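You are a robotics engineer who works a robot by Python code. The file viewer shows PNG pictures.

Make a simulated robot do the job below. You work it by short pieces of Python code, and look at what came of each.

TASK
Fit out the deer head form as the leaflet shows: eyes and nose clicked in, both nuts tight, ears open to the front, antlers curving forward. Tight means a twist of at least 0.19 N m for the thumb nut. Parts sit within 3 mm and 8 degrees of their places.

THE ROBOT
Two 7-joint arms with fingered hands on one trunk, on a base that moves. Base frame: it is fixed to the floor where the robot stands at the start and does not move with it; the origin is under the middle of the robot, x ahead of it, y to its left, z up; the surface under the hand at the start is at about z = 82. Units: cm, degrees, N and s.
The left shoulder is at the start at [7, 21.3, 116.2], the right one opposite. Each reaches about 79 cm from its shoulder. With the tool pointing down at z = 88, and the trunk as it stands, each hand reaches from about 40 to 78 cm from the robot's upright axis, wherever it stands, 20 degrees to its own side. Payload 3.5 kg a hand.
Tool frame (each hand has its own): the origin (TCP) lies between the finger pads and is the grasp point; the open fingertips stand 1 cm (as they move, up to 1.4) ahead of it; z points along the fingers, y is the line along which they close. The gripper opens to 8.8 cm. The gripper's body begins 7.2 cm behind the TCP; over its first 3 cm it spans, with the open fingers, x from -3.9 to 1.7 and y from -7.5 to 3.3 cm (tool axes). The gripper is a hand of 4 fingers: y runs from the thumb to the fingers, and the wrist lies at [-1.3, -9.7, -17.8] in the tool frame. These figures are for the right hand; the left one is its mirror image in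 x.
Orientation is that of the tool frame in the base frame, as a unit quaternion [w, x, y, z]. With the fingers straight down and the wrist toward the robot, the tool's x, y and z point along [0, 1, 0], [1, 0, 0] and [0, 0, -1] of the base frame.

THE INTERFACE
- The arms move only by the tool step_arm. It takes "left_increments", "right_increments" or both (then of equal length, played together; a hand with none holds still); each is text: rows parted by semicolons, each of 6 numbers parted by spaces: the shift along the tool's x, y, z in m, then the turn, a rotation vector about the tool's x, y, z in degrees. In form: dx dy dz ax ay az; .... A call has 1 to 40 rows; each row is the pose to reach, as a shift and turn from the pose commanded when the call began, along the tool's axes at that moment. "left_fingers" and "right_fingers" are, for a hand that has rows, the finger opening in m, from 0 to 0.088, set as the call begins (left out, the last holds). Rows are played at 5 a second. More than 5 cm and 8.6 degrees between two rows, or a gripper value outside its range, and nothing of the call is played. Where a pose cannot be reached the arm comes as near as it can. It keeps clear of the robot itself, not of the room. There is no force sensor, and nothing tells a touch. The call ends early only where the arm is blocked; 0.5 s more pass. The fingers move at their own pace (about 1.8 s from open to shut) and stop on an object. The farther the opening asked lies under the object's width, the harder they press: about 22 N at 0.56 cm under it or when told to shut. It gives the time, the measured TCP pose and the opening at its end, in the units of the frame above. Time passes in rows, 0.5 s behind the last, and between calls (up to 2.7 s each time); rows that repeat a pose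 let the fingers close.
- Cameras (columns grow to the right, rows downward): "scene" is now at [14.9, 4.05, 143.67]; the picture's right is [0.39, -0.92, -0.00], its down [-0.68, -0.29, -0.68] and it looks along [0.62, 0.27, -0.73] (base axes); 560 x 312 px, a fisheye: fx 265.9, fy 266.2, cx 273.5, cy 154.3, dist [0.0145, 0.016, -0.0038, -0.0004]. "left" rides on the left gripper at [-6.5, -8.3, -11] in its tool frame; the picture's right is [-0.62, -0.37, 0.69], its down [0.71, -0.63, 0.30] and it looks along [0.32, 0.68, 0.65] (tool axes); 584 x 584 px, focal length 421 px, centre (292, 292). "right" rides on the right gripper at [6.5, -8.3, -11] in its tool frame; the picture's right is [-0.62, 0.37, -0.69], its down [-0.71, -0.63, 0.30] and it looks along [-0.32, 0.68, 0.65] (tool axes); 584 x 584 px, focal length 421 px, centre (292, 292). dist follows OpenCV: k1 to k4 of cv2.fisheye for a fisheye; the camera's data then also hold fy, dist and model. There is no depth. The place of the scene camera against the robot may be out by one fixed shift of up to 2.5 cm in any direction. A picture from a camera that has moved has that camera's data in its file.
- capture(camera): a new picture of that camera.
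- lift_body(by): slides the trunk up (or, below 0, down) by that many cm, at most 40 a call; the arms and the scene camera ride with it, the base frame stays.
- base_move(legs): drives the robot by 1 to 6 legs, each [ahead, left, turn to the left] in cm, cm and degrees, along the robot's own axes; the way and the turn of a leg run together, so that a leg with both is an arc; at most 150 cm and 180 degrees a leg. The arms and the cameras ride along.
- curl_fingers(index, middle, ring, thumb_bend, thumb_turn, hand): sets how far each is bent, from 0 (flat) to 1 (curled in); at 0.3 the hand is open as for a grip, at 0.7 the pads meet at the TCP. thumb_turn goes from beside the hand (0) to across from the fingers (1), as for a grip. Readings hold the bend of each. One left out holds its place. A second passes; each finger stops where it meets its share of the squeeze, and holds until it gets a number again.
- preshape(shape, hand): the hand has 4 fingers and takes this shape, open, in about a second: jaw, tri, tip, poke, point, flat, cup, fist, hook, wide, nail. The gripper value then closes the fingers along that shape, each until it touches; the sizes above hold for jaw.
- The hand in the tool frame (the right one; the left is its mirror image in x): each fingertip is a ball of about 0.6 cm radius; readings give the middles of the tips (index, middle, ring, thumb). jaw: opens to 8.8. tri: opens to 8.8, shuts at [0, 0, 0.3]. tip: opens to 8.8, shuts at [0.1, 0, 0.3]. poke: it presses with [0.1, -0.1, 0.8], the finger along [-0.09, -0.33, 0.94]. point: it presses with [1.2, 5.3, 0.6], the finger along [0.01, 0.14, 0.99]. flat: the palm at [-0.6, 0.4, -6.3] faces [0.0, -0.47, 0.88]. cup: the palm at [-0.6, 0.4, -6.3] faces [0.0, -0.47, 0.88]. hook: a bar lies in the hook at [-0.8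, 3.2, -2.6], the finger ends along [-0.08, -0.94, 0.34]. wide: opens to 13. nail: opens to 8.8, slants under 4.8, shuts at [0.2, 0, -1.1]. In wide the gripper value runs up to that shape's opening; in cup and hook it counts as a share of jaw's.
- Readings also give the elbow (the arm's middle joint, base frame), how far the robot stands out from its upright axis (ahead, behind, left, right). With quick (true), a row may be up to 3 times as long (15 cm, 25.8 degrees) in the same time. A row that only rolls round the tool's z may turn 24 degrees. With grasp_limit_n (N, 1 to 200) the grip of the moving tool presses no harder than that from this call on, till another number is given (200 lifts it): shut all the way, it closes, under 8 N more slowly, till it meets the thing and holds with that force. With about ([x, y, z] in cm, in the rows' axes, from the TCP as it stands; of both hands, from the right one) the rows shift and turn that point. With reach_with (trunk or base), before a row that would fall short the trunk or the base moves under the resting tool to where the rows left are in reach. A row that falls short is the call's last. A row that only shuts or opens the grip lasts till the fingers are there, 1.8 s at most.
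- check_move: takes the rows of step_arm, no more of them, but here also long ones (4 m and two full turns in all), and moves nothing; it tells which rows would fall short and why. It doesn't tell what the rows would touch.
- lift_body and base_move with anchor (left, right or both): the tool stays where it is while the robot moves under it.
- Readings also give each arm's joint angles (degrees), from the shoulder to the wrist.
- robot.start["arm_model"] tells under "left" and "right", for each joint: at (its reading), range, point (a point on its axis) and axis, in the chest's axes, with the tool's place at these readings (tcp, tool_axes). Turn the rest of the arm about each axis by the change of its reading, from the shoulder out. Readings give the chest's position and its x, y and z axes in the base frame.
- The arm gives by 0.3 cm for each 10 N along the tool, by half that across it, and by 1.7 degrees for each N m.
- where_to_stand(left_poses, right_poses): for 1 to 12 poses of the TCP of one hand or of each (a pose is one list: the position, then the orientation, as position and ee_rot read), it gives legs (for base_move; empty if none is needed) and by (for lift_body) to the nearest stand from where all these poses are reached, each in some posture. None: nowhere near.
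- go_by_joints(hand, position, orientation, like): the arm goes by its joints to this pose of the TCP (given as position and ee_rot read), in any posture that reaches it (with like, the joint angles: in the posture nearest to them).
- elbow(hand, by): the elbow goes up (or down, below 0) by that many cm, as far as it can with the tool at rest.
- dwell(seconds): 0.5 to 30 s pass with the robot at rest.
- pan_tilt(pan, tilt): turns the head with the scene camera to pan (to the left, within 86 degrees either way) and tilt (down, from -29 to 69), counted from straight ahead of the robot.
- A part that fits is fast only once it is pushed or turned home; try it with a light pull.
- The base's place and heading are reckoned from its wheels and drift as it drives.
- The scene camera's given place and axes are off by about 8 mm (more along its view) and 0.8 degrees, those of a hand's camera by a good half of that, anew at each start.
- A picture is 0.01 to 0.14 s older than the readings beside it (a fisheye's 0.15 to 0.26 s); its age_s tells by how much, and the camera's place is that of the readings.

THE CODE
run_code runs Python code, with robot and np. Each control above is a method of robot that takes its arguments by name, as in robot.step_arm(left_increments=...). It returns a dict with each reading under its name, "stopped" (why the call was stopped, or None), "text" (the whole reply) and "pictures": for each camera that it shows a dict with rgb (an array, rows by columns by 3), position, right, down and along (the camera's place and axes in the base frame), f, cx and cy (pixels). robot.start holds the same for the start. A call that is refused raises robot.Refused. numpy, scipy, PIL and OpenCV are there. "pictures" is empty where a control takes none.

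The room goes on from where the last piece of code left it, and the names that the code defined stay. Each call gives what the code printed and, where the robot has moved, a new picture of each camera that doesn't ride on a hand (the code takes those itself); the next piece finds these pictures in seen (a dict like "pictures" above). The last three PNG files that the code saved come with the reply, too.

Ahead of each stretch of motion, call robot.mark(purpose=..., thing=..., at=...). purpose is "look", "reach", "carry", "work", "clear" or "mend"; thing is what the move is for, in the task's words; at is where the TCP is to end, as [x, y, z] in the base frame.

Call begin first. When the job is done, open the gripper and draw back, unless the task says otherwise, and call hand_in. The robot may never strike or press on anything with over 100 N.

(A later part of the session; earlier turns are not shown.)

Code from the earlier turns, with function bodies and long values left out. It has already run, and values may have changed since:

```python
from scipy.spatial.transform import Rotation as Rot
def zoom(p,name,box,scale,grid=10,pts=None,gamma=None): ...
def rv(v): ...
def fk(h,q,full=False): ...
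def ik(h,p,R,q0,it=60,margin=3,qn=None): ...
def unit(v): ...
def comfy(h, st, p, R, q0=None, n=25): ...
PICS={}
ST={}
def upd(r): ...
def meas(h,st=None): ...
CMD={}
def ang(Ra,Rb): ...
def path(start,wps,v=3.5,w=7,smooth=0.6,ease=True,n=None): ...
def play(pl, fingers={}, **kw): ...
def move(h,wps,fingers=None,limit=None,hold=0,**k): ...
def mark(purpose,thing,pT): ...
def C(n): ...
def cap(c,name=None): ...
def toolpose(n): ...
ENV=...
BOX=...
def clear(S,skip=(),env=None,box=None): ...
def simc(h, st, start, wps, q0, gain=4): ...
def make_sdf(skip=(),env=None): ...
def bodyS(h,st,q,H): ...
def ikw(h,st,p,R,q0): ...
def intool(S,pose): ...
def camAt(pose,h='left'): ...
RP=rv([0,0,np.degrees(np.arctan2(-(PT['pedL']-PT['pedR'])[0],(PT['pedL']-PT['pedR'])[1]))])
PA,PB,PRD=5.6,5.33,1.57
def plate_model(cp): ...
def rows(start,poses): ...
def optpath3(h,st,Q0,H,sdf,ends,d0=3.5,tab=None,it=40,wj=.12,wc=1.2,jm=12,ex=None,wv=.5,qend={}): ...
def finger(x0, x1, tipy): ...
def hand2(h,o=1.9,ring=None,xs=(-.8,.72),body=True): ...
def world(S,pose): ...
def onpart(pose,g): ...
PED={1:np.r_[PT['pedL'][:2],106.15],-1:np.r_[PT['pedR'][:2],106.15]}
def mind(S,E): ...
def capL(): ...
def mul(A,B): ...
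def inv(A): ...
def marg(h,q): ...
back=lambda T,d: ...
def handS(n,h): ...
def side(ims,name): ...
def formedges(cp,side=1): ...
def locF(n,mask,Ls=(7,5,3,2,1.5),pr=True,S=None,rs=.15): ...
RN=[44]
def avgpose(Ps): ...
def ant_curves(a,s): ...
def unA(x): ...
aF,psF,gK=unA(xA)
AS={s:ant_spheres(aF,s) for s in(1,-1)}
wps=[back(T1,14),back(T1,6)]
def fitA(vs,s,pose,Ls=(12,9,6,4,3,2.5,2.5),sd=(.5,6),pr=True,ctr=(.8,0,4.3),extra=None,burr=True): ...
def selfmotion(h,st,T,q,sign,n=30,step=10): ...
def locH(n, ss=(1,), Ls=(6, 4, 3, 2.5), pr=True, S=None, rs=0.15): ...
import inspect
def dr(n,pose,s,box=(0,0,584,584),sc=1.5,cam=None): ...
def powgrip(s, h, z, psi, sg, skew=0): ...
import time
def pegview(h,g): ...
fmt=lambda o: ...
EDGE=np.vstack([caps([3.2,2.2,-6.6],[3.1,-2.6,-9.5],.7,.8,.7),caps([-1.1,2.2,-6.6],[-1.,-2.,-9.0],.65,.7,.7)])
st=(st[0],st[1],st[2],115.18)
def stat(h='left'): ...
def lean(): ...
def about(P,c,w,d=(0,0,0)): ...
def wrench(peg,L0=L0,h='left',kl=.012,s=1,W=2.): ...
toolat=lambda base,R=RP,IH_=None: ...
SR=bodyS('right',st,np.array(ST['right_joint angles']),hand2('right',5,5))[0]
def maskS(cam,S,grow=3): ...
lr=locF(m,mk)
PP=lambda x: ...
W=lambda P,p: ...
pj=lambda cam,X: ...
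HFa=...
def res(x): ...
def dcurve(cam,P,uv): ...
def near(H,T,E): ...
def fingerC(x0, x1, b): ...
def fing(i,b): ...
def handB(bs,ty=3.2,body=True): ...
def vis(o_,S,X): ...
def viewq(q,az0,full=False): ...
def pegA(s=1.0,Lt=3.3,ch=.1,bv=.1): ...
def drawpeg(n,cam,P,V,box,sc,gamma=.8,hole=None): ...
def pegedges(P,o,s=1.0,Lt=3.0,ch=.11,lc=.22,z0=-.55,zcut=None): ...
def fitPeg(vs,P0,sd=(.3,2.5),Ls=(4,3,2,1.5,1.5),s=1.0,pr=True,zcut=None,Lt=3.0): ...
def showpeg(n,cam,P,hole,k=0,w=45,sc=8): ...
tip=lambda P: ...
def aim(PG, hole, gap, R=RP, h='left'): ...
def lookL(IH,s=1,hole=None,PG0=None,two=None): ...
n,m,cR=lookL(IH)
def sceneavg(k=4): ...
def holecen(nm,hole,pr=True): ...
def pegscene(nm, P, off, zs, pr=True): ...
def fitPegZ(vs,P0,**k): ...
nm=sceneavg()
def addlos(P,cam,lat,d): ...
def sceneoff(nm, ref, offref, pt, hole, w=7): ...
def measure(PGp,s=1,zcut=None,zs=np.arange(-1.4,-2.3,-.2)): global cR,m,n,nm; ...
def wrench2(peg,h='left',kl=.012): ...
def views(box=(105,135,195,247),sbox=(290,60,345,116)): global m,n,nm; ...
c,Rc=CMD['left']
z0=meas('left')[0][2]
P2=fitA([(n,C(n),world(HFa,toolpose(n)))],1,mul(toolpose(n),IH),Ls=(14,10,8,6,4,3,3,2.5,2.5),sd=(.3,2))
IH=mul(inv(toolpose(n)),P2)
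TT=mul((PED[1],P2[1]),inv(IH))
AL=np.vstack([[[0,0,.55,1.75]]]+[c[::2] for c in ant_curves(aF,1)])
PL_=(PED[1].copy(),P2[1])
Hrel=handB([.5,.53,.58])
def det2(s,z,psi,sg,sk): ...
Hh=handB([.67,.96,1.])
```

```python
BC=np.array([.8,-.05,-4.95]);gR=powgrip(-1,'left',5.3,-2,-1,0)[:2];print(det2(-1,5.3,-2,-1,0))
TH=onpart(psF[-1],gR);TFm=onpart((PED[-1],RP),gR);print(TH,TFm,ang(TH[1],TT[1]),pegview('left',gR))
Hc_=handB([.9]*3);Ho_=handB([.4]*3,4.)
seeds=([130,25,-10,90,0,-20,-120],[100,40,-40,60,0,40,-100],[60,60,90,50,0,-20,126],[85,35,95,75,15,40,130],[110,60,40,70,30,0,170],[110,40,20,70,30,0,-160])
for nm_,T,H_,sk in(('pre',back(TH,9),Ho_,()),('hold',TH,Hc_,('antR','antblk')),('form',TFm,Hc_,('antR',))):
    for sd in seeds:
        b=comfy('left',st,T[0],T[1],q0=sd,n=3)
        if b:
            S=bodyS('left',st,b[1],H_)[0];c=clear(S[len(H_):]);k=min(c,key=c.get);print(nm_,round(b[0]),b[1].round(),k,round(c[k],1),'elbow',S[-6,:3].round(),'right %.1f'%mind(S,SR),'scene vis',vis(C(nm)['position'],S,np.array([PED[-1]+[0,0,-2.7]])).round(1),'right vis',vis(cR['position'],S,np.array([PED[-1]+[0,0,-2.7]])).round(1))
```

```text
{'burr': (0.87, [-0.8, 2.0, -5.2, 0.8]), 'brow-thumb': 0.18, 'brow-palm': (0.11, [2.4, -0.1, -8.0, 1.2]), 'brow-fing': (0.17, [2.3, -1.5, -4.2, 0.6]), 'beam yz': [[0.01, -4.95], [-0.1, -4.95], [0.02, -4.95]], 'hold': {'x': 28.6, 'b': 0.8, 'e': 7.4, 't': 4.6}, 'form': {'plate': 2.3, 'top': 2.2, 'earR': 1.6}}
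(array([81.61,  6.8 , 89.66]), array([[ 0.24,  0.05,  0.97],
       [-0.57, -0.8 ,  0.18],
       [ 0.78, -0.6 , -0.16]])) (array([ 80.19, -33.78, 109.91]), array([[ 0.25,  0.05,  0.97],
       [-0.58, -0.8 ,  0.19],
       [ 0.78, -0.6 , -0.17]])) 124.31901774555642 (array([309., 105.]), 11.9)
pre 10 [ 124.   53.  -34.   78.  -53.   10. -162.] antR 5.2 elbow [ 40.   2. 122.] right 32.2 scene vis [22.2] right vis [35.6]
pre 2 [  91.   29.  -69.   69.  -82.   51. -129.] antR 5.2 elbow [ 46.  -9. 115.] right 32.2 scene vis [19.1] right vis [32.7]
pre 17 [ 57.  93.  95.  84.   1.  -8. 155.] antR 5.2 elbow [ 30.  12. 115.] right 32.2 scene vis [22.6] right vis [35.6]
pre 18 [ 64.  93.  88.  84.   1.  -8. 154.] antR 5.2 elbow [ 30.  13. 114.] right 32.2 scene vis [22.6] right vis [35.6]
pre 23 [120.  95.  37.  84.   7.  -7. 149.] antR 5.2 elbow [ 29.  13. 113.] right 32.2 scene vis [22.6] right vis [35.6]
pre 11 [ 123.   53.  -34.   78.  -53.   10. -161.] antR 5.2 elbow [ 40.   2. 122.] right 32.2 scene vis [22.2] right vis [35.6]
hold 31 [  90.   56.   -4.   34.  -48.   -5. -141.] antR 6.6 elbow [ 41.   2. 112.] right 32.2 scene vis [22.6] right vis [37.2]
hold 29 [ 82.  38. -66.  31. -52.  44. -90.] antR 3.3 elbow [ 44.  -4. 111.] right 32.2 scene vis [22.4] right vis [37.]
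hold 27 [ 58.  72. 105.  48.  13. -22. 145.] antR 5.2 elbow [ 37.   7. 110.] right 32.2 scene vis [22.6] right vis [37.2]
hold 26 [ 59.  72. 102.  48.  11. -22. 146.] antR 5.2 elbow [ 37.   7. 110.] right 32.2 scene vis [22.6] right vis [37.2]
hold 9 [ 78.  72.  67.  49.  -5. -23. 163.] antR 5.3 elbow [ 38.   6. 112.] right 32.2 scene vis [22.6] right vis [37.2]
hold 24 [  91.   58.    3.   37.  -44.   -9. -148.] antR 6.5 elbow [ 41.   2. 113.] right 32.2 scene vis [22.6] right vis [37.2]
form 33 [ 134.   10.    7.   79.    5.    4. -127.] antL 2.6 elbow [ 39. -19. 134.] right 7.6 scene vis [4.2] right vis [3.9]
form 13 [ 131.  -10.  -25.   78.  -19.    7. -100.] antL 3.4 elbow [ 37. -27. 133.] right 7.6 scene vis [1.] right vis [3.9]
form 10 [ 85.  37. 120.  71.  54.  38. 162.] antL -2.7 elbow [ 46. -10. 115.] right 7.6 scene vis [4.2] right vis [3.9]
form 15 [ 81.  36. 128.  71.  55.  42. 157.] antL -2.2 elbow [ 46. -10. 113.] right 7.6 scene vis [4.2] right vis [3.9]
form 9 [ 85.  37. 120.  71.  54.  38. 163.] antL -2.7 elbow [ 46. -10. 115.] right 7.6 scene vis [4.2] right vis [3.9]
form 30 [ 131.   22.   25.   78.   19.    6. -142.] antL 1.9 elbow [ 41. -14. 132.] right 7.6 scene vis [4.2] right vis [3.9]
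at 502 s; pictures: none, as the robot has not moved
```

```python
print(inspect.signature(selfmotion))
def selfm(h,st_,T,q,step=7,nmax=40):
    out=[];Rc=rv([0,0,st_[2]]);pc,Rr=Rc.T@(T[0]-[st_[0],st_[1],st_[3]]),Rc.T@T[1];q,e=ik(h,pc,Rr,q,margin=1)
    if e>.05: return out
    for sg in(1,-1):
        qq=q.copy();Np=None;L=[]
        for i in range(nmax):
            pp,RR,pts,axs=fk(h,qq,True);N=np.linalg.svd(np.r_[np.cross(axs,pp-pts).T,15*axs.T])[2][-1];N*=np.sign(N@Np) if Np is not None else sg*np.sign(N[2]);Np=N
            q2,e=ik(h,pc,Rr,qq+N*step,margin=1)
            if e>.05 or marg(h,q2)<4: break
            qq=q2;L.append(q2)
        out=out+[q]+L if sg==1 else L[::-1]+out
    return out
for psi in(-25,-12,-2,6):
    g=powgrip(-1,'left',5.3,psi,-1,0)[:2];print('psi',psi)
    for dz in(0,5):
        T=onpart((PED[-1]+[0,0,dz],RP),g);own=world(AS[-1],(PED[-1]+[0,0,dz],RP));own=own[own[:,0]<70]
        for q in selfm('left',st,T,[134,10,7,79,5,4,-127],step=25):
            S=bodyS('left',st,q,Hc_)[0];print('   ',dz,q.round(),'m',round(marg('left',q)),'antL %.1f'%mind(S[len(Hc_):],ENV['antL']),'own %.1f'%mind(S[len(Hc_):],own),'elbow',S[-6,:3].round(),'wrist',S[len(Hc_),:3].round())
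```

```text
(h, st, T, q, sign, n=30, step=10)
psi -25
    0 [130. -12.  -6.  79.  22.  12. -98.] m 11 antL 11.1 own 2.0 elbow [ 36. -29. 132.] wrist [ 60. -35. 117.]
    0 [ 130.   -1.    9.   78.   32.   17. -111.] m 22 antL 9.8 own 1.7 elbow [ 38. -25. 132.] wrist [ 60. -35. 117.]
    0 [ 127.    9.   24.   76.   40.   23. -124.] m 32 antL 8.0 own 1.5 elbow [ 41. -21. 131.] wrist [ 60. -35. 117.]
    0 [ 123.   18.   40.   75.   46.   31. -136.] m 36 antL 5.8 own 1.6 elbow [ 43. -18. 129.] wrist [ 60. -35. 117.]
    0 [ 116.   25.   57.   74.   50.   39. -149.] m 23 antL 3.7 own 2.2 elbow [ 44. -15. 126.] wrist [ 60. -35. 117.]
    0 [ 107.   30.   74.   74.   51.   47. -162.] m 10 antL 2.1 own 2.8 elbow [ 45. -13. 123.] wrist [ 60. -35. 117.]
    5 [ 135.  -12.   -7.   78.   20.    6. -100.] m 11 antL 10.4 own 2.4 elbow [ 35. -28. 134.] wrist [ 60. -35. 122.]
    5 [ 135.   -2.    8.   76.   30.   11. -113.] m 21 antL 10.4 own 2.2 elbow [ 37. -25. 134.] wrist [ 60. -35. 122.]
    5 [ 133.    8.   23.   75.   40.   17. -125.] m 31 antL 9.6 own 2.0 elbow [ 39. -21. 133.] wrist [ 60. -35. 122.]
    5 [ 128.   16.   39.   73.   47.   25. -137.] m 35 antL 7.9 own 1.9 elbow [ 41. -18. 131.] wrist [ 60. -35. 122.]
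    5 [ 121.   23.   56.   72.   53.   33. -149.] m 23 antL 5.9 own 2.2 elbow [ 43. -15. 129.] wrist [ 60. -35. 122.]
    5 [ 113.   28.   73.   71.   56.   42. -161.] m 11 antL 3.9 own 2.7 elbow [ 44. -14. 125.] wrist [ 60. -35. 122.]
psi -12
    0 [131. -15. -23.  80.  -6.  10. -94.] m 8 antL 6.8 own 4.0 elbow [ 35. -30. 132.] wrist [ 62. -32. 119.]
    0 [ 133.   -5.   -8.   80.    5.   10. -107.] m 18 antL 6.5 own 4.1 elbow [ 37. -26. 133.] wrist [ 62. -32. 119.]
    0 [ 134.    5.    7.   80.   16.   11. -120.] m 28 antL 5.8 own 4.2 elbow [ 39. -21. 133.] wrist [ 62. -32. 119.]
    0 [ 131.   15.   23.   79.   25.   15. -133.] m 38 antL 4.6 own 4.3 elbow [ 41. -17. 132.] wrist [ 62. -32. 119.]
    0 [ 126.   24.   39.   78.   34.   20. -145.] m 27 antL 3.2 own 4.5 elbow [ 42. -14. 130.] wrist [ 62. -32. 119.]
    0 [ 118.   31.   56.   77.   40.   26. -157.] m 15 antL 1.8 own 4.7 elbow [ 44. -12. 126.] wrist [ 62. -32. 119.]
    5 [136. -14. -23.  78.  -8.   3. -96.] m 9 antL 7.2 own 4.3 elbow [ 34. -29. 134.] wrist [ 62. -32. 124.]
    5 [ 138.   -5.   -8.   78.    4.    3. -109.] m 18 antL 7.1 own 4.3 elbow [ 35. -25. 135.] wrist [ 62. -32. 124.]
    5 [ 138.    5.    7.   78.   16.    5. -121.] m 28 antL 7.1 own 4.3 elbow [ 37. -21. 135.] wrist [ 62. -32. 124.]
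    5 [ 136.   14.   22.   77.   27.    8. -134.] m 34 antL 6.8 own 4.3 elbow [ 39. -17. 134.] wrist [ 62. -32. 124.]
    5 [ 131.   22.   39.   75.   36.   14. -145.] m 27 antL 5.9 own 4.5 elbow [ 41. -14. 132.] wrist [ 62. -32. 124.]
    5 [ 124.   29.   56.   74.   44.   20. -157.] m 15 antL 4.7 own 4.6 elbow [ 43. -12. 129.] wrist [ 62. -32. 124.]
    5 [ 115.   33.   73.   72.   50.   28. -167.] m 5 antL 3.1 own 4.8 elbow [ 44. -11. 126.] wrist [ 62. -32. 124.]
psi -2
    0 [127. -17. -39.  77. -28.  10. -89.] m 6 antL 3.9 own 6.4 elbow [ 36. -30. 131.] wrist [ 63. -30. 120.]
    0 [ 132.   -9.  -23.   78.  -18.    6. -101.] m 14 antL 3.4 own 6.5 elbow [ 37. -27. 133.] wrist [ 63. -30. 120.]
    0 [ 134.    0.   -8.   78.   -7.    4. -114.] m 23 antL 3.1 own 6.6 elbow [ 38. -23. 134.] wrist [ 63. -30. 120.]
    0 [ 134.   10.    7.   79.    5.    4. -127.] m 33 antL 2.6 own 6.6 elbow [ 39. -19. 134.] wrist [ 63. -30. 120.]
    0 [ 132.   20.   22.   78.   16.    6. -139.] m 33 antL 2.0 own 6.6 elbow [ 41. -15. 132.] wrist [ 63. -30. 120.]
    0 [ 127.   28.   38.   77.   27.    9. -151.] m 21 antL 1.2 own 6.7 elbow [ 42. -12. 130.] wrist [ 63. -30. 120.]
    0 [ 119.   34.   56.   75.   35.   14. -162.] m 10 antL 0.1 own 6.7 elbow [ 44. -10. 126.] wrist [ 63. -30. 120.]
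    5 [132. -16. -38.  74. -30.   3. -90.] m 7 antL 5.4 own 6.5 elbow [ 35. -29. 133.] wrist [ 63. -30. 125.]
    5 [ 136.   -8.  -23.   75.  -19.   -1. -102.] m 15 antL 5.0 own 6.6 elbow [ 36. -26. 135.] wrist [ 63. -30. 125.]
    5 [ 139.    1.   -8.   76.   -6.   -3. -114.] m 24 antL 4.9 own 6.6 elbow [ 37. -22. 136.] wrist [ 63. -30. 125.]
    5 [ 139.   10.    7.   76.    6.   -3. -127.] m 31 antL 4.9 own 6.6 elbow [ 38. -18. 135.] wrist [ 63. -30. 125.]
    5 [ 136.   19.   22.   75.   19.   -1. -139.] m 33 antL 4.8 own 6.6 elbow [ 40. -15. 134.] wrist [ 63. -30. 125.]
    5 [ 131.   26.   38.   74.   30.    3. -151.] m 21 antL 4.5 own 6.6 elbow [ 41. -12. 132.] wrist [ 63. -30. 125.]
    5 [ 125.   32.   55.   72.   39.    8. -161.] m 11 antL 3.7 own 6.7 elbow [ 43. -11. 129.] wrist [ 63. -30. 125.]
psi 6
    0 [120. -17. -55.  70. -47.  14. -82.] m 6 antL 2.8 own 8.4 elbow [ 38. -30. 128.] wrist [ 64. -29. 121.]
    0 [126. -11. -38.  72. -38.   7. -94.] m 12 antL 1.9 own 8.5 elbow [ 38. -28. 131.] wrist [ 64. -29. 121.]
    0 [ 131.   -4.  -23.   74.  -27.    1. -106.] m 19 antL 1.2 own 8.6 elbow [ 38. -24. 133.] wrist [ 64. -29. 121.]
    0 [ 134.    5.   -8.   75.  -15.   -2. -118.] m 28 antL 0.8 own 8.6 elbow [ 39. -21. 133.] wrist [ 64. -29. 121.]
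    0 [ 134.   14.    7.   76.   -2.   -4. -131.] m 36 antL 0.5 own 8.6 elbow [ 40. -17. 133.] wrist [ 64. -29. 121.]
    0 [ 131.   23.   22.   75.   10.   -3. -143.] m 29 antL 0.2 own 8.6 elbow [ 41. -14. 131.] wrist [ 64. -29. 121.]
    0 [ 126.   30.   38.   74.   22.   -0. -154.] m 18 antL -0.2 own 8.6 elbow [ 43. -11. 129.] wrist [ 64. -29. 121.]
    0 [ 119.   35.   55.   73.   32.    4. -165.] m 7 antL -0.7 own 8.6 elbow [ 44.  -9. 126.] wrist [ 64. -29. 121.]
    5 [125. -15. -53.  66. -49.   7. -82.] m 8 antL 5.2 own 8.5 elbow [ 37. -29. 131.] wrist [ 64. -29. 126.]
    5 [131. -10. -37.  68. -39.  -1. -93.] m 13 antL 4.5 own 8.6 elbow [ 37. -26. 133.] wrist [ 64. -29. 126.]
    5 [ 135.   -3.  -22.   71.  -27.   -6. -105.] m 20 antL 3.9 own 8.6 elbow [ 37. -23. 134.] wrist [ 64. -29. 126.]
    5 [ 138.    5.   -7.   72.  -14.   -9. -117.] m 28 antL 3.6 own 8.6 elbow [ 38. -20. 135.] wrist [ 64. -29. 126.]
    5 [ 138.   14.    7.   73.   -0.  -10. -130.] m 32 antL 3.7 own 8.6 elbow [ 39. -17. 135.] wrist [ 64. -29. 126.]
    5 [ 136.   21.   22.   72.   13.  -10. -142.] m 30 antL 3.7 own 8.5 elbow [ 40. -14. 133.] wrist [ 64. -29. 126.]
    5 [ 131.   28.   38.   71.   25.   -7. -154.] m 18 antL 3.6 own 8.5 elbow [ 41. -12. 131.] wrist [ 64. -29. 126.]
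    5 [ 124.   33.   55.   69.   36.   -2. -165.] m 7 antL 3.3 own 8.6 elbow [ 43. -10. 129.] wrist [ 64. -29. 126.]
at 502 s; pictures: none, as the robot has not moved
```

```python
gR=powgrip(-1,'left',5.3,-10,-1,0)[:2];print(det2(-1,5.3,-10,-1,0));TH=onpart(psF[-1],gR)
armoff=toolpose(n)[0]-TT[0]
c,Rc=CMD['left'];gc=PED[1]+[1,1.3,4.6]+armoff;c0=(c+[0,0,.15],Rc)
outw=[about(back(c0,d),gc,[0,0,-2*d]) for d in(2,4.5,7.5)]
q0=np.array(ST['left_joint angles']);o=simc('left',st,meas('left'),outw,q0);qa=o[-1][0];print(qa.round(),outw[-1][0])
SR=bodyS('right',st,np.array(ST['right_joint angles']),hand2('right',5,5))[0]
ENV2={**ENV,'R':SR[::2]};sdf=make_sdf((),ENV2);Hs=handB([.4]*3,4.)[::3]
PRE=back(TH,10);sm=selfm('left',st,PRE,[124,53,-34,78,-53,10,-162],step=12)
for q in sm: print(q.round(),round(marg('left',q)),end=';')
qb=max(sm,key=lambda q:marg('left',q));print();print(qb.round())
for q,e in simc('left',st,PRE,[TH],qb): print(q.round(),round(e,2))
```

```text
{'burr': (0.86, [-0.8, 2.0, -5.2, 0.8]), 'brow-thumb': 0.17, 'brow-palm': (0.36, [2.4, -0.1, -8.0, 1.2]), 'brow-fing': (0.08, [2.3, -1.5, -4.2, 0.6]), 'beam yz': [[0.01, -4.96], [-0.1, -4.94], [0.02, -4.96]], 'hold': {'x': 28.6, 'b': 1.1, 'e': 6.4, 't': 4.7}, 'form': {'plate': 2.3, 'top': 2.2, 'earR': 1.8}}
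[126. -10.   8.  69.  73. -14. 129.] [ 73.9  -23.97 112.54]
[  -4.   44. -142.   88.   47.   20.  107.] 5;[   1.   39. -138.   87.   52.   24.  101.] 9;[   6.   34. -133.   86.   57.   29.   96.] 14;[  11.   30. -128.   85.   62.   34.   90.] 19;[  16.   26. -123.   84.   66.   39.   85.] 18;[  21.   23. -117.   83.   69.   44.   80.] 15;[  27.   20. -111.   82.   72.   50.   74.] 12;[  32.   17. -105.   81.   75.   56.   68.] 9;[ 37.  15. -99.  81.  76.  62.  62.] 8;[ 42.  13. -93.  81.  76.  68.  56.] 8;[ 47.  12. -88.  81.  75.  73.  48.] 9;[ 51.  10. -83.  82.  71.  77.  40.] 13;[ 55.   9. -80.  84.  66.  80.  31.] 18;[ 57.   7. -79.  85.  59.  82.  23.] 25;[ 59.   6. -78.  87.  52.  84.  14.] 29;[ 61.   5. -78.  89.  43.  85.   6.] 28;[ 62.   4. -79.  90.  35.  85.  -2.] 27;[ 63.   3. -80.  91.  26.  86. -10.] 26;[ 64.   2. -81.  91.  17.  86. -18.] 25;[ 64.   2. -83.  92.   8.  86. -25.] 25;[ 65.   2. -84.  92.  -1.  86. -33.] 25;[ 65.   2. -86.  92. -10.  86. -41.] 25;[ 66.   3. -87.  91. -19.  86. -48.] 26;[ 66.   3. -88.  91. -28.  85. -56.] 26;[ 67.   5. -89.  90. -37.  85. -64.] 28;[ 68.   6. -90.  88. -46.  84. -72.] 29;[ 69.   7. -90.  87. -54.  83. -80.] 30;[ 71.   9. -89.  85. -61.  82. -89.] 23;[ 74.  11. -87.  83. -68.  79. -98.] 16;[  77.   13.  -84.   82.  -73.   76. -106.] 11;[  81.   16.  -79.   81.  -75.   71. -114.] 9;[  86.   18.  -74.   81.  -76.   66. -122.] 8;[  90.   21.  -68.   81.  -76.   60. -128.] 8;[  95.   25.  -62.   82.  -74.   54. -134.] 10;[ 100.   28.  -57.   82.  -71.   48. -140.] 13;[ 105.   32.  -51.   83.  -68.   43. -145.] 16;[ 110.   37.  -46.   84.  -65.   37. -151.] 19;[ 115.   41.  -41.   85.  -60.   32. -156.] 16;[ 120.   46.  -37.   86.  -56.   27. -162.] 10;[ 124.   51.  -32.   87.  -50.   23. -167.] 5;
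[ 69.   7. -90.  87. -54.  83. -80.]
[ 72.   9. -87.  83. -51.  80. -80.] 0.0
[ 76.  14. -83.  74. -46.  73. -80.] 0.01
[ 78.  18. -79.  64. -41.  66. -77.] 0.01
[ 78.  22. -77.  55. -37.  61. -74.] 0.01
[ 78.  24. -76.  51. -35.  59. -73.] 0.0
at 502 s; pictures: none, as the robot has not moved
```

```python
PRE=back(TH,8);qb=ikw('left',st,*PRE,[100,32,-50,78,-60,43,-130]);print(qb.round())
qm=np.array([115,25,-10,125,0,10,0.])
Q0=np.vstack([np.linspace(qa,qm,8)[:-1],np.linspace(qm,qb,8)])
t0=time.time();Q=optpath3('left',st,Q0,Hs,make_sdf(('antblk',),ENV2),{0:(*outw[-1],8,3),len(Q0)-1:(*PRE,8,3)},d0=4.,it=45,jm=14,qend={0:qa});print(time.time()-t0)
for q in Q:
    S,p,R=bodyS('left',st,q,Hs);c=clear(S,env=ENV2);k=min(c,key=c.get);print(q.round(),p.round(1),k,round(c[k],1),S[-6,:3].round(),S[len(Hs),:3].round())
```

```text
[ 101.   31.  -53.   77.  -65.   44. -136.]
8.3848717212677
[126. -10.   7.  70.  73. -15. 130.] [ 73.8 -24.  112.5] antL 2.2 [ 37. -29. 130.] [ 59. -36. 118.]
[127.  -3.   1.  84.  58. -11. 112.] [ 73.6 -18.5 103.8] top 1.2 [ 39. -26. 131.] [ 60. -29. 114.]
[125.  -0.  -5.  92.  41.  -5.  94.] [ 71.8 -16.8  95.6] form 1.7 [ 40. -24. 130.] [ 59. -25. 109.]
[125.  -1. -13. 103.  23.   3.  74.] [ 66.7 -15.6  89. ] form 1.0 [ 40. -24. 130.] [ 56. -21. 105.]
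[123.  -4. -23. 115.   2.  15.  52.] [ 59.3 -14.5  84.6] form 2.3 [ 40. -25. 129.] [ 51. -17. 103.]
[117.  -9. -36. 128. -24.  29.  29.] [ 51.1 -13.6  82.1] table -0.2 [ 40. -28. 126.] [ 44. -14. 101.]
[ 98. -14. -49. 137. -55.  46.  11.] [ 43.4 -13.9  78.9] table -3.8 [ 41. -30. 118.] [ 37. -12.  98.]
[ 74. -25. -68. 135. -83.  38.   7.] [ 35.  -14.9  75.4] table 0.7 [ 37. -34. 107.] [ 35. -12.  96.]
[  47.  -33. -109.  128. -108.   39.   15.] [ 38.1 -17.2  76.1] table -2.6 [ 29. -35.  98.] [ 39. -15.  96.]
[  36.  -21. -138.  102. -122.   45.   17.] [ 43.4 -19.3  74.9] table -6.4 [ 30. -30.  94.] [ 46. -19.  95.]
[  42.  -17. -131.  103. -102.   62.    4.] [ 55.3 -14.2  78.3] table -4.5 [ 33. -29.  95.] [ 49. -14.  98.]
[  53.  -13. -104.  105.  -74.   80.  -29.] [62.  -5.8 81.3] table -1.6 [ 37. -27.  98.] [48. -5. 96.]
[ 66.   0. -87.  96. -65.  82. -56.] [66.   0.8 83.8] table 0.3 [ 42. -22. 103.] [50.  2. 96.]
[ 75.   9. -80.  87. -65.  76. -83.] [69.8  4.  87.1] table 2.5 [ 45. -18. 107.] [52.  5. 97.]
[  83.   18.  -76.   76.  -67.   67. -109.] [73.8  5.1 90.7] antblk 2.1 [ 46. -14. 111.] [55.  7. 99.]
at 502 s; pictures: none, as the robot has not moved
```

```python
WR=np.array([1.3,-9.7,-17.8]);fT=unit([0,.6,.8])
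def frame(f): f=unit(f);r_=unit(np.cross(f,[0,0,1.]));return np.c_[r_,np.cross(f,r_),f]
Ft=np.c_[[1,0,0],np.cross(fT,[1,0,0]),fT]
def rollof(R): M=frame(R@fT).T@R@Ft;return np.degrees(np.arctan2(M[1,0],M[0,0]))
def posew(w,f,roll): R=frame(f)@rv([0,0,roll])@Ft.T;return np.array(w,float)-R@WR,R
A_,B_=outw[-1],PRE;r0,r1=rollof(A_[1]),rollof(B_[1]);print(r0,r1,A_[1]@fT,B_[1]@fT,A_[0]+A_[1]@WR,B_[0]+B_[1]@WR)
if abs(r1-r0)<180: r1-=360*np.sign(r1-r0)
print(r0,r1)
K=[(A_[0]+A_[1]@WR,A_[1]@fT,0),((50,-35,120),(.75,.45,-.4),.03),((43,-28,121),(.75,.45,-.35),.2),((40,-17,119),(.85,.3,-.3),.45),((40,-5,113),(.9,.25,-.25),.7),((45,5,104),(.9,0,-.3),.92),(B_[0]+B_[1]@WR,B_[1]@fT,1)]
Kp=[posew(w,f,r0+(r1-r0)*t) for w,f,t in K];ps=path(Kp[0],Kp[1:],n=16,ease=False)
o=simc('left',st,Kp[0],Kp[1:],qa);Q0=np.array([qa]+[q for q,e in o]);idx=np.linspace(0,len(Q0)-1,17).round().astype(int);Q0=Q0[idx]
def rep(Q,H=Hs,env=None):
  for q in Q:
    S,p,R=bodyS('left',st,q,H);c=clear(S,env=env or ENV2);k=min(c,key=c.get);print(q.round(),p.round(1),k,round(c[k],1),S[-6,:3].round(),S[len(H),:3].round())
rep(Q0);print([round(e,2) for q,e in o])
```

```text
86.308588137927 -60.2570436187765 [ 0.62  0.69 -0.37] [ 0.87 -0.23 -0.43] [ 58.98 -36.38 118.53] [55.47  6.53 99.08]
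86.308588137927 299.7429563812235
[126. -10.   8.  69.  73. -14. 129.] [ 73.9 -24.  112.5] antL 2.2 [ 37. -29. 130.] [ 59. -36. 119.]
[136.  -9.  12.  88.  68.  -8. 132.] [ 70.9 -25.9 112.6] antL 3.8 [ 35. -28. 134.] [ 54. -36. 119.]
[148.  -6.  18. 109.  64.  -0. 125.] [ 65.6 -26.1 112.7] antL 5.4 [ 31. -25. 139.] [ 48. -33. 120.]
[153.  -5.  18. 119.  65.   2. 115.] [ 62.9 -23.6 112.8] antL 3.5 [ 29. -23. 140.] [ 45. -30. 121.]
[159.  -2.  16. 130.  65.   9.  98.] [ 59.9 -20.  112.4] antL 3.3 [ 28. -21. 142.] [ 43. -27. 121.]
[160.   0.  13. 135.  64.  16.  86.] [ 59.2 -17.8 111.7] antL 3.7 [ 28. -20. 142.] [ 42. -24. 120.]
[162.   3.   9. 139.  62.  23.  72.] [ 58.6 -15.7 111. ] antL 4.4 [ 28. -18. 142.] [ 41. -21. 120.]
[165.  10.   4. 143.  59.  33.  46.] [ 57.6 -12.4 109.9] antL 6.0 [ 28. -14. 143.] [ 40. -17. 119.]
[163.  36.  16. 143.  83.  40.  26.] [ 57.7  -9.3 108.9] antL 7.6 [ 32.  -3. 138.] [ 40. -15. 118.]
[166.  47.  11. 143.  83.  49.   4.] [ 57.7  -5.8 107.7] antR 7.7 [ 32.   2. 134.] [ 40. -12. 117.]
[168.  21. -34. 142.   8.  59. -49.] [ 57.5  -0.6 106. ] antR 5.3 [ 29.  -6. 141.] [ 40.  -7. 114.]
[163.  27. -50. 139. -33.  59. -97.] [ 58.1   2.2 104.4] antR 2.5 [ 31.  -4. 139.] [ 40.  -4. 112.]
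[ 154.   33.  -55.  132.  -57.   55. -126.] [ 59.7   3.9 102.4] antR 0.1 [ 35.  -2. 136.] [ 42.  -2. 110.]
[ 146.   41.  -55.  121.  -64.   47. -148.] [62.1  6.4 99.2] antR -0.6 [ 37.   0. 131.] [ 44.   2. 106.]
[ 140.   44.  -53.  112.  -64.   42. -157.] [64.1  7.7 97. ] antR 0.9 [ 38.   1. 129.] [ 45.   5. 104.]
[ 121.   43.  -42.   89.  -59.   33. -154.] [71.2  5.8 92.4] antR 2.7 [ 42.  -2. 124.] [ 53.   6. 100.]
[ 113.   42.  -39.   79.  -57.   30. -151.] [73.9  5.  90.7] antblk 2.1 [ 43.  -3. 121.] [55.  7. 99.]
[np.float64(0.0), np.float64(0.01), np.float64(0.0), np.float64(0.0), np.float64(0.0), np.float64(0.0), np.float64(0.0), np.float64(0.0), np.float64(0.0), np.float64(0.0), np.float64(0.0), np.float64(0.0), np.float64(0.0), np.float64(0.0), np.float64(0.0), np.float64(0.0), np.float64(0.01), np.float64(0.21), np.float64(0.37), np.float64(0.41), np.float64(0.35), np.float64(0.25), np.float64(0.72), np.float64(0.0), np.float64(0.0), np.float64(0.0), np.float64(0.0), np.float64(0.0), np.float64(0.01), np.float64(0.0), np.float64(0.01), np.float64(0.0), np.float64(0.0), np.float64(0.0), np.float64(0.01), np.float64(0.01), np.float64(0.01), np.float64(0.0)]
at 502 s; pictures: none, as the robot has not moved
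```

```python
K=[(A_[0]+A_[1]@WR,A_[1]@fT,0),((52,-35,119),(.7,.5,-.5),.03),((47,-27,120),(.6,.4,-.7),.18),((45,-15,120),(.6,.3,-.7),.42),((46,-1,119),(.6,.35,-.7),.68),((47,10,110),(.75,.1,-.65),.9),((51,10,103),(.85,-.2,-.5),1),(B_[0]+B_[1]@WR,B_[1]@fT,1)]
Kp=[posew(w,f,r0+(r1-r0)*t) for w,f,t in K];o=simc('left',st,Kp[0],Kp[1:],qa);Q0=np.array([qa]+[q for q,e in o]);Q0=Q0[np.linspace(0,len(Q0)-1,17).round().astype(int)]
sdfT=make_sdf(('antblk',),ENV2)
Q=optpath3('left',st,Q0,Hs,sdfT,{0:(*outw[-1],15,5),len(Q0)-1:(*PRE,15,5)},d0=4.2,it=70,jm=15,qend={0:qa},tab=[86]*len(Q0),wv=.3);rep(Q)
```

```text
[126. -11.   6.  70.  72. -15. 130.] [ 73.8 -24.1 112.5] antL 2.3 [ 37. -29. 130.] [ 59. -36. 119.]
[135.  -9.   7.  88.  69. -15. 117.] [ 70.  -21.2 111.2] antL 2.7 [ 35. -28. 134.] [ 56. -33. 119.]
[142.  -8.   5. 102.  64. -13. 105.] [ 66.5 -18.  110. ] antL 3.9 [ 33. -26. 136.] [ 53. -30. 119.]
[147.  -7.   1. 112.  58. -10.  91.] [ 63.8 -14.4 108.8] antL 3.6 [ 32. -25. 138.] [ 51. -26. 119.]
[151.  -6.  -5. 119.  51.  -5.  75.] [ 61.7 -10.6 107.9] antL 4.5 [ 31. -23. 140.] [ 49. -22. 119.]
[153.  -5. -13. 123.  43.   0.  58.] [ 60.1  -6.7 107.2] antR 5.1 [ 30. -22. 140.] [ 49. -18. 120.]
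[155.  -3. -22. 126.  34.   6.  39.] [ 59.   -2.8 106.3] antR 5.6 [ 30. -20. 141.] [ 48. -14. 120.]
[155.  -0. -31. 127.  24.  12.  19.] [ 58.3   1.1 105.4] antR 4.5 [ 31. -19. 141.] [ 47.  -9. 119.]
[153.   3. -40. 126.  14.  18.  -1.] [ 58.    4.7 104.2] antR 4.1 [ 32. -17. 140.] [ 47.  -5. 118.]
[150.   7. -48. 124.   2.  23. -21.] [ 58.1   8.  102.8] antR 4.4 [ 34. -15. 139.] [ 47.  -2. 117.]
[145.  12. -54. 121. -10.  28. -40.] [ 58.8  10.6 101. ] antR 3.8 [ 36. -14. 138.] [ 47.   1. 114.]
[138.  16. -59. 117. -22.  32. -58.] [60.  12.3 99. ] antR 3.6 [ 39. -12. 135.] [ 47.   3. 112.]
[130.  19. -61. 112. -34.  37. -74.] [61.9 12.9 96.8] antR 4.2 [ 41. -12. 131.] [ 48.   5. 109.]
[120.  21. -62. 106. -45.  42. -89.] [64.2 12.4 94.6] antR 4.3 [ 44. -12. 127.] [ 49.   6. 106.]
[ 109.   22.  -62.   98.  -55.   47. -101.] [67.1 10.9 92.6] antR 3.6 [ 45. -12. 123.] [ 50.   6. 103.]
[  99.   22.  -64.   88.  -63.   52. -112.] [70.4  8.5 91.2] antR 3.3 [ 46. -12. 118.] [ 53.   7. 101.]
[  91.   23.  -66.   76.  -69.   58. -121.] [73.9  5.1 90.7] antblk 2.1 [ 46. -12. 115.] [55.  7. 99.]
at 502 s; pictures: none, as the robot has not moved
```

```python
poses=[(bodyS('left',st,q,Hs[:1])[1:]) for q in Q]
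mark('clear','left antler',outw[-1][0])
r=upd(robot.curl_fingers(index=.52,middle=.56,ring=.64,hand='left'));stat()
if max(ST['left_bend'][:3])>.8: r=upd(robot.dwell(seconds=.5));stat()
r=move('left',[about(back(c0,2.4),gc,[0,0,-3])],v=1.,w=2);stat();print(lean())
views()
```

```text
503.4 [0.52, 0.77, 0.82, 0.46, 1.0] [[-0.5, 2.49, 0.28], [0.79, 0.21, -1.4], [2.02, -1.19, -2.08], [0.05, -3.19, 0.29]] defl [-0.26  0.06 -0.14] [-0.13 -0.24 -0.22]
503.9 [0.52, 0.7, 0.74, 0.49, 1.0] [[-0.5, 2.49, 0.28], [0.8, 1.3, -0.48], [2.2, 0.13, -0.77], [0.05, -3.19, 0.29]] defl [-0.26  0.06 -0.14] [-0.13 -0.24 -0.22]
left at [ 78.24 -22.41 111.15] err [-0.13  0.14 -0.08] rot err [ 0.08 -0.24 -0.04] open 4.26 q [98.8, -15.1, -35.5, 28.8, 66.5, -55.5, 124.2]
505.7 [0.52, 0.56, 0.64, 0.47, 1.0] [[-0.5, 2.49, 0.28], [0.84, 2.16, 0.3], [2.3, 1.3, -0.01], [0.05, -3.19, 0.29]] defl [-0.13  0.14 -0.08] [ 0.08 -0.24 -0.04]
[ 0.24 -0.1 ]
at 506 s; pictures: scene, a.png, b.png
```

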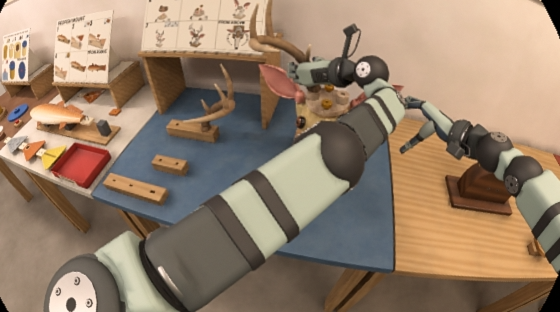

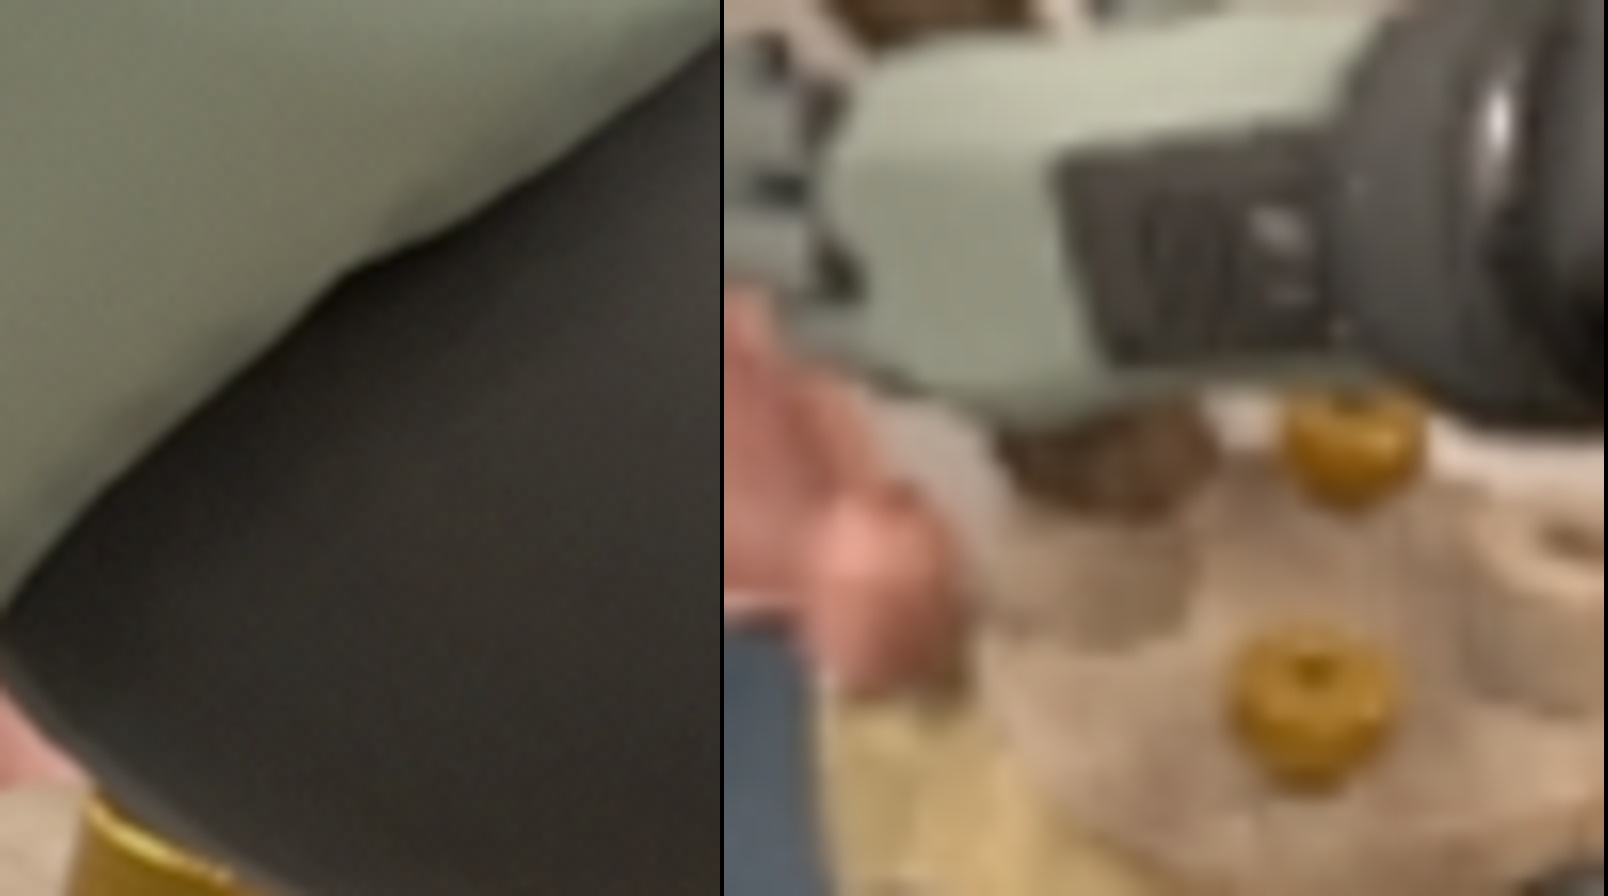

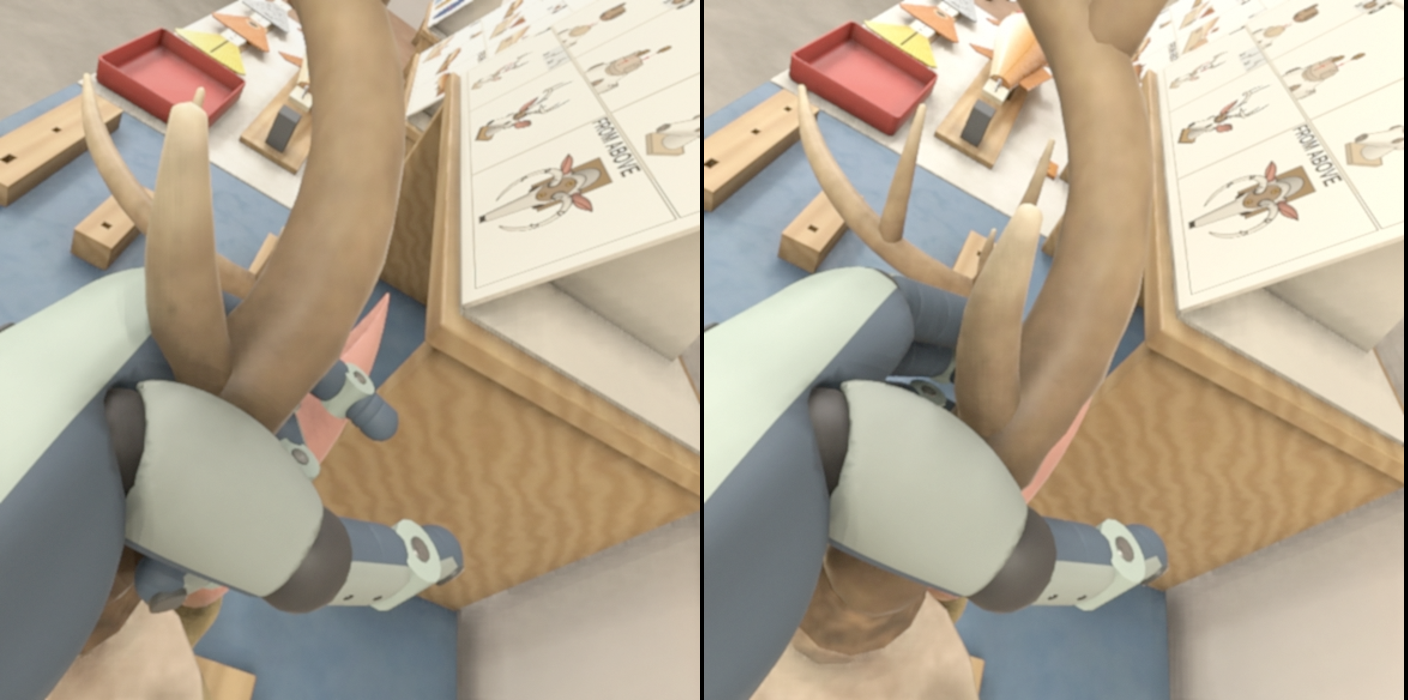

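```python
p1=path(CMD['left'],outw[1:],v=1.3,w=4,ease=False);p1=[avgpose([CMD['left'],p1[0]])]+p1
p2=path(outw[-1],poses[1:14],v=3.5,w=7.8,smooth=.3,ease=False);p2=p2[:-1]+[avgpose([p2[-2],p2[-1]]),p2[-1]]
ps=p1+p2;print(len(p1),len(p2),max(ang(a[1],b[1]) for a,b in zip(ps,ps[1:])))
ck=robot.check_move(left_increments=rows(CMD['left'],ps[:40]));print(ck['text'][:500])
q=np.array(ST['left_joint angles']);o=simc('left',st,meas('left'),outw[1:]+poses[1:14],q);rep([x for x,e in o][::3]);print(max(e for x,e in o))
```

```text
5 28 7.650618409077793
every row is in reach
left fingertips at the last pose, as now bent (base frame): [[57.2, 34.4, 93.2], [57.5, 35.0, 94.5], [57.2, 35.5, 96.1], [52.3, 36.6, 95.3]]
[106. -14. -16.  36.  73. -38. 119.] [ 77.3 -22.9 111.5] antL 0.5 [ 40. -32. 120.] [ 64. -37. 117.]
[132. -10.   7.  81.  70. -15. 123.] [ 71.6 -22.4 111.8] antL 1.6 [ 36. -28. 132.] [ 57. -35. 119.]
[140.  -8.   6.  97.  66. -14. 110.] [ 67.8 -19.2 110.4] antL 4.3 [ 34. -27. 136.] [ 54. -31. 119.]
[146.  -5.   5. 109.  63.  -9.  93.] [ 64.4 -15.2 109.1] antL 3.4 [ 33. -24. 138.] [ 51. -27. 119.]
[151.   1.   1. 118.  59.  -3.  73.] [ 61.7 -10.5 107.9] antL 4.5 [ 32. -21. 140.] [ 49. -22. 119.]
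[156.   6.  -8. 124.  52.   5.  47.] [ 59.7  -5.1 106.8] antR 5.1 [ 31. -17. 141.] [ 48. -16. 120.]
[160.  11. -19. 126.  41.  14.  18.] [ 58.4   0.5 105.5] antR 4.7 [ 30. -13. 141.] [ 47. -10. 119.]
[160.  15. -33. 125.  24.  21. -13.] [ 58.    5.9 103.7] antR 4.3 [ 31. -10. 141.] [ 47.  -4. 117.]
[155.  19. -46. 122.   4.  27. -42.] [ 58.7  10.1 101.3] antR 3.8 [ 33.  -9. 139.] [ 47.   1. 115.]
[147.  24. -52. 117. -14.  32. -69.] [60.5 12.4 98.5] antR 3.5 [ 36.  -7. 136.] [ 47.   4. 111.]
[139.  30. -53. 110. -28.  35. -94.] [63.2 12.6 95.6] antR 4.2 [ 39.  -6. 132.] [ 48.   5. 107.]
0.012350914245401294
at 506 s; pictures: scene
```

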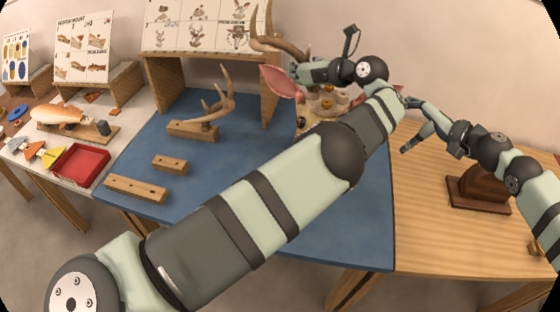

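```python
mark('reach','right antler',TH[0])
r=play({'left':ps},{'left':6.8});stat();print(lean())
n=capL();RN[0]+=1;m='R%d'%RN[0];cap('right',m);print(n,m)
rep([np.array(ST['left_joint angles'])])
side([dr(n,psF[-1],-1),zoom(PICS[m],None,(0,0,584,584),1.5,0,gamma=.85)],'a.png')
```

```text
left at [64.2  12.44 94.56] err [-0.03  0.06  0.  ] rot err [-0.03 -0.14  0.2 ] open 7.05 q [137.2, 32.7, -52.2, 107.7, -32.7, 36.0, -103.7]
513.4 [0.39, 0.39, 0.39, 0.37, 0.99] [[-0.52, 4.08, 0.24], [0.85, 4.04, 0.31], [2.36, 4.05, -0.04], [-0.03, -4.1, 0.32]] defl [-0.03  0.06  0.  ] [-0.03 -0.14  0.2 ]
[ 0.22 -0.01]
L181 R67
[ 137.   33.  -52.  108.  -33.   36. -104.] [64.2 12.5 94.9] antR 4.2 [ 40.  -5. 131.] [ 49.   6. 106.]
at 513 s; pictures: scene, a.png
```

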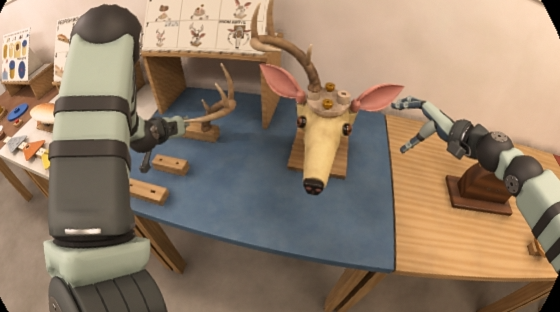

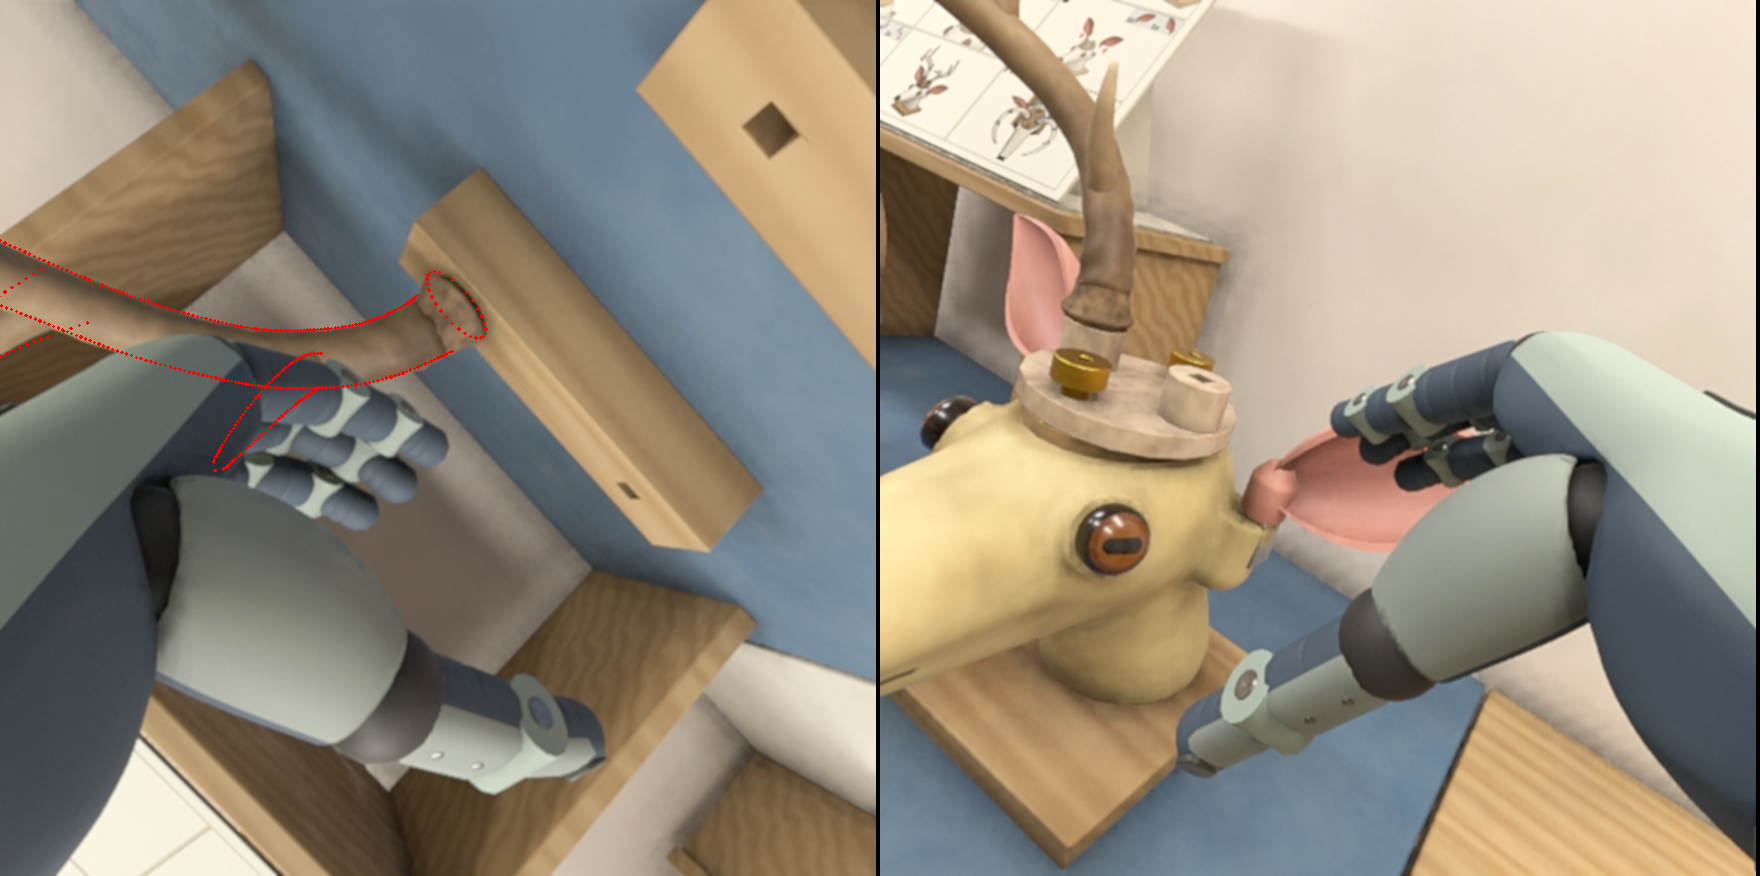

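```python
lr=locF(m,maskS(C(m),np.vstack([world(handS(m,'right'),toolpose(m)),world(AS[1][:8],PL_)])));cR=camAt(lr,'right')
PA=fitA([(m,cR,world(handS(m,'right'),toolpose(m)))],1,PL_,Ls=(6,4,3,2.5,2.5),sd=(.1,2),ctr=(0,0,0));print(PA[0]-PED[1],Rot.from_matrix(PA[1]@RP.T).as_rotvec()*57.3)
side([zoom(PICS[m],None,(105,160,195,260),8,0,gamma=.7),dr(m,PA,1,(20,0,240,250),3.2,cR)],'a.png')
lh=locH(n,(-1,))
nm=sceneavg();REF2=nm;OFF2=holecen(nm,PED[-1])
wps=poses[14:16]+[back(TH,8),back(TH,5)];q=np.array(ST['left_joint angles']);o=simc('left',st,meas('left'),wps+[TH],q);rep([x for x,e in o]);print(max(e for x,e in o))
```

```text
Traceback (most recent call last):
  File "code460", line 1, in <module>
    lr=locF(m,maskS(C(m),np.vstack([world(handS(m,'right'),toolpose(m)),world(AS[1][:8],PL_)])));cR=camAt(lr,'right')
  File "code348", line 18, in locF
    P,T,K=formedges(camAt(pose(np.zeros(6)),h)['position']);x=np.zeros(6)
          ~~~~~~~~~^^^^^^^^^^^^^^^^^^^^^^^^^^^^^^^^^^^^^^^^
  File "code348", line 3, in formedges
    P,T,K=plate_model(RP.T@(cp-cP));P=list(P@RP.T+cP);T=list(T@RP.T);K=list(K)
          ~~~~~~~~~~~^^^^^^^^^^^^^^
  File "code160", line 12, in plate_model
    if f: seg(V[i]-[0,0,TH],V[i+1]-[0,0,TH],2)
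              ~~~~^~~~~~~~~
ValueError: setting an array element with a sequence. The requested array has an inhomogeneous shape after 1 dimensions. The detected shape was (3,) + inhomogeneous part.
at 513 s; pictures: none, as the robot has not moved
```

```python
import linecache,re
THg=TH
for k,v in linecache.cache.items():
    if k.startswith('code') and len(v)>2:
        for l in v[2]:
            for mm in re.finditer(r'(?<![A-Za-z_])TH\s*(=|,[A-Za-z_,]*=)[^=]',l): print(k,l[max(0,mm.start()-60):mm.end()+80].strip())
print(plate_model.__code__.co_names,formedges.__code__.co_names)
```

```text
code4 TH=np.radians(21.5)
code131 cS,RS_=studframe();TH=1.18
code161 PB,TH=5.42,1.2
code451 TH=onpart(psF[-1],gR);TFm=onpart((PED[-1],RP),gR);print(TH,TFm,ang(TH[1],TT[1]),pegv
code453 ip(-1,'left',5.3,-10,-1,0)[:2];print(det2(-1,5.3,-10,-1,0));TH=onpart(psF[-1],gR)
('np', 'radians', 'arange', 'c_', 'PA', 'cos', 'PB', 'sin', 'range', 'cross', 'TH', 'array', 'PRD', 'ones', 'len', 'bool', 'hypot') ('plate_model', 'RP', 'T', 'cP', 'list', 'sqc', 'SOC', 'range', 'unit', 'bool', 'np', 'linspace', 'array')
at 513 s; pictures: none, as the robot has not moved
```

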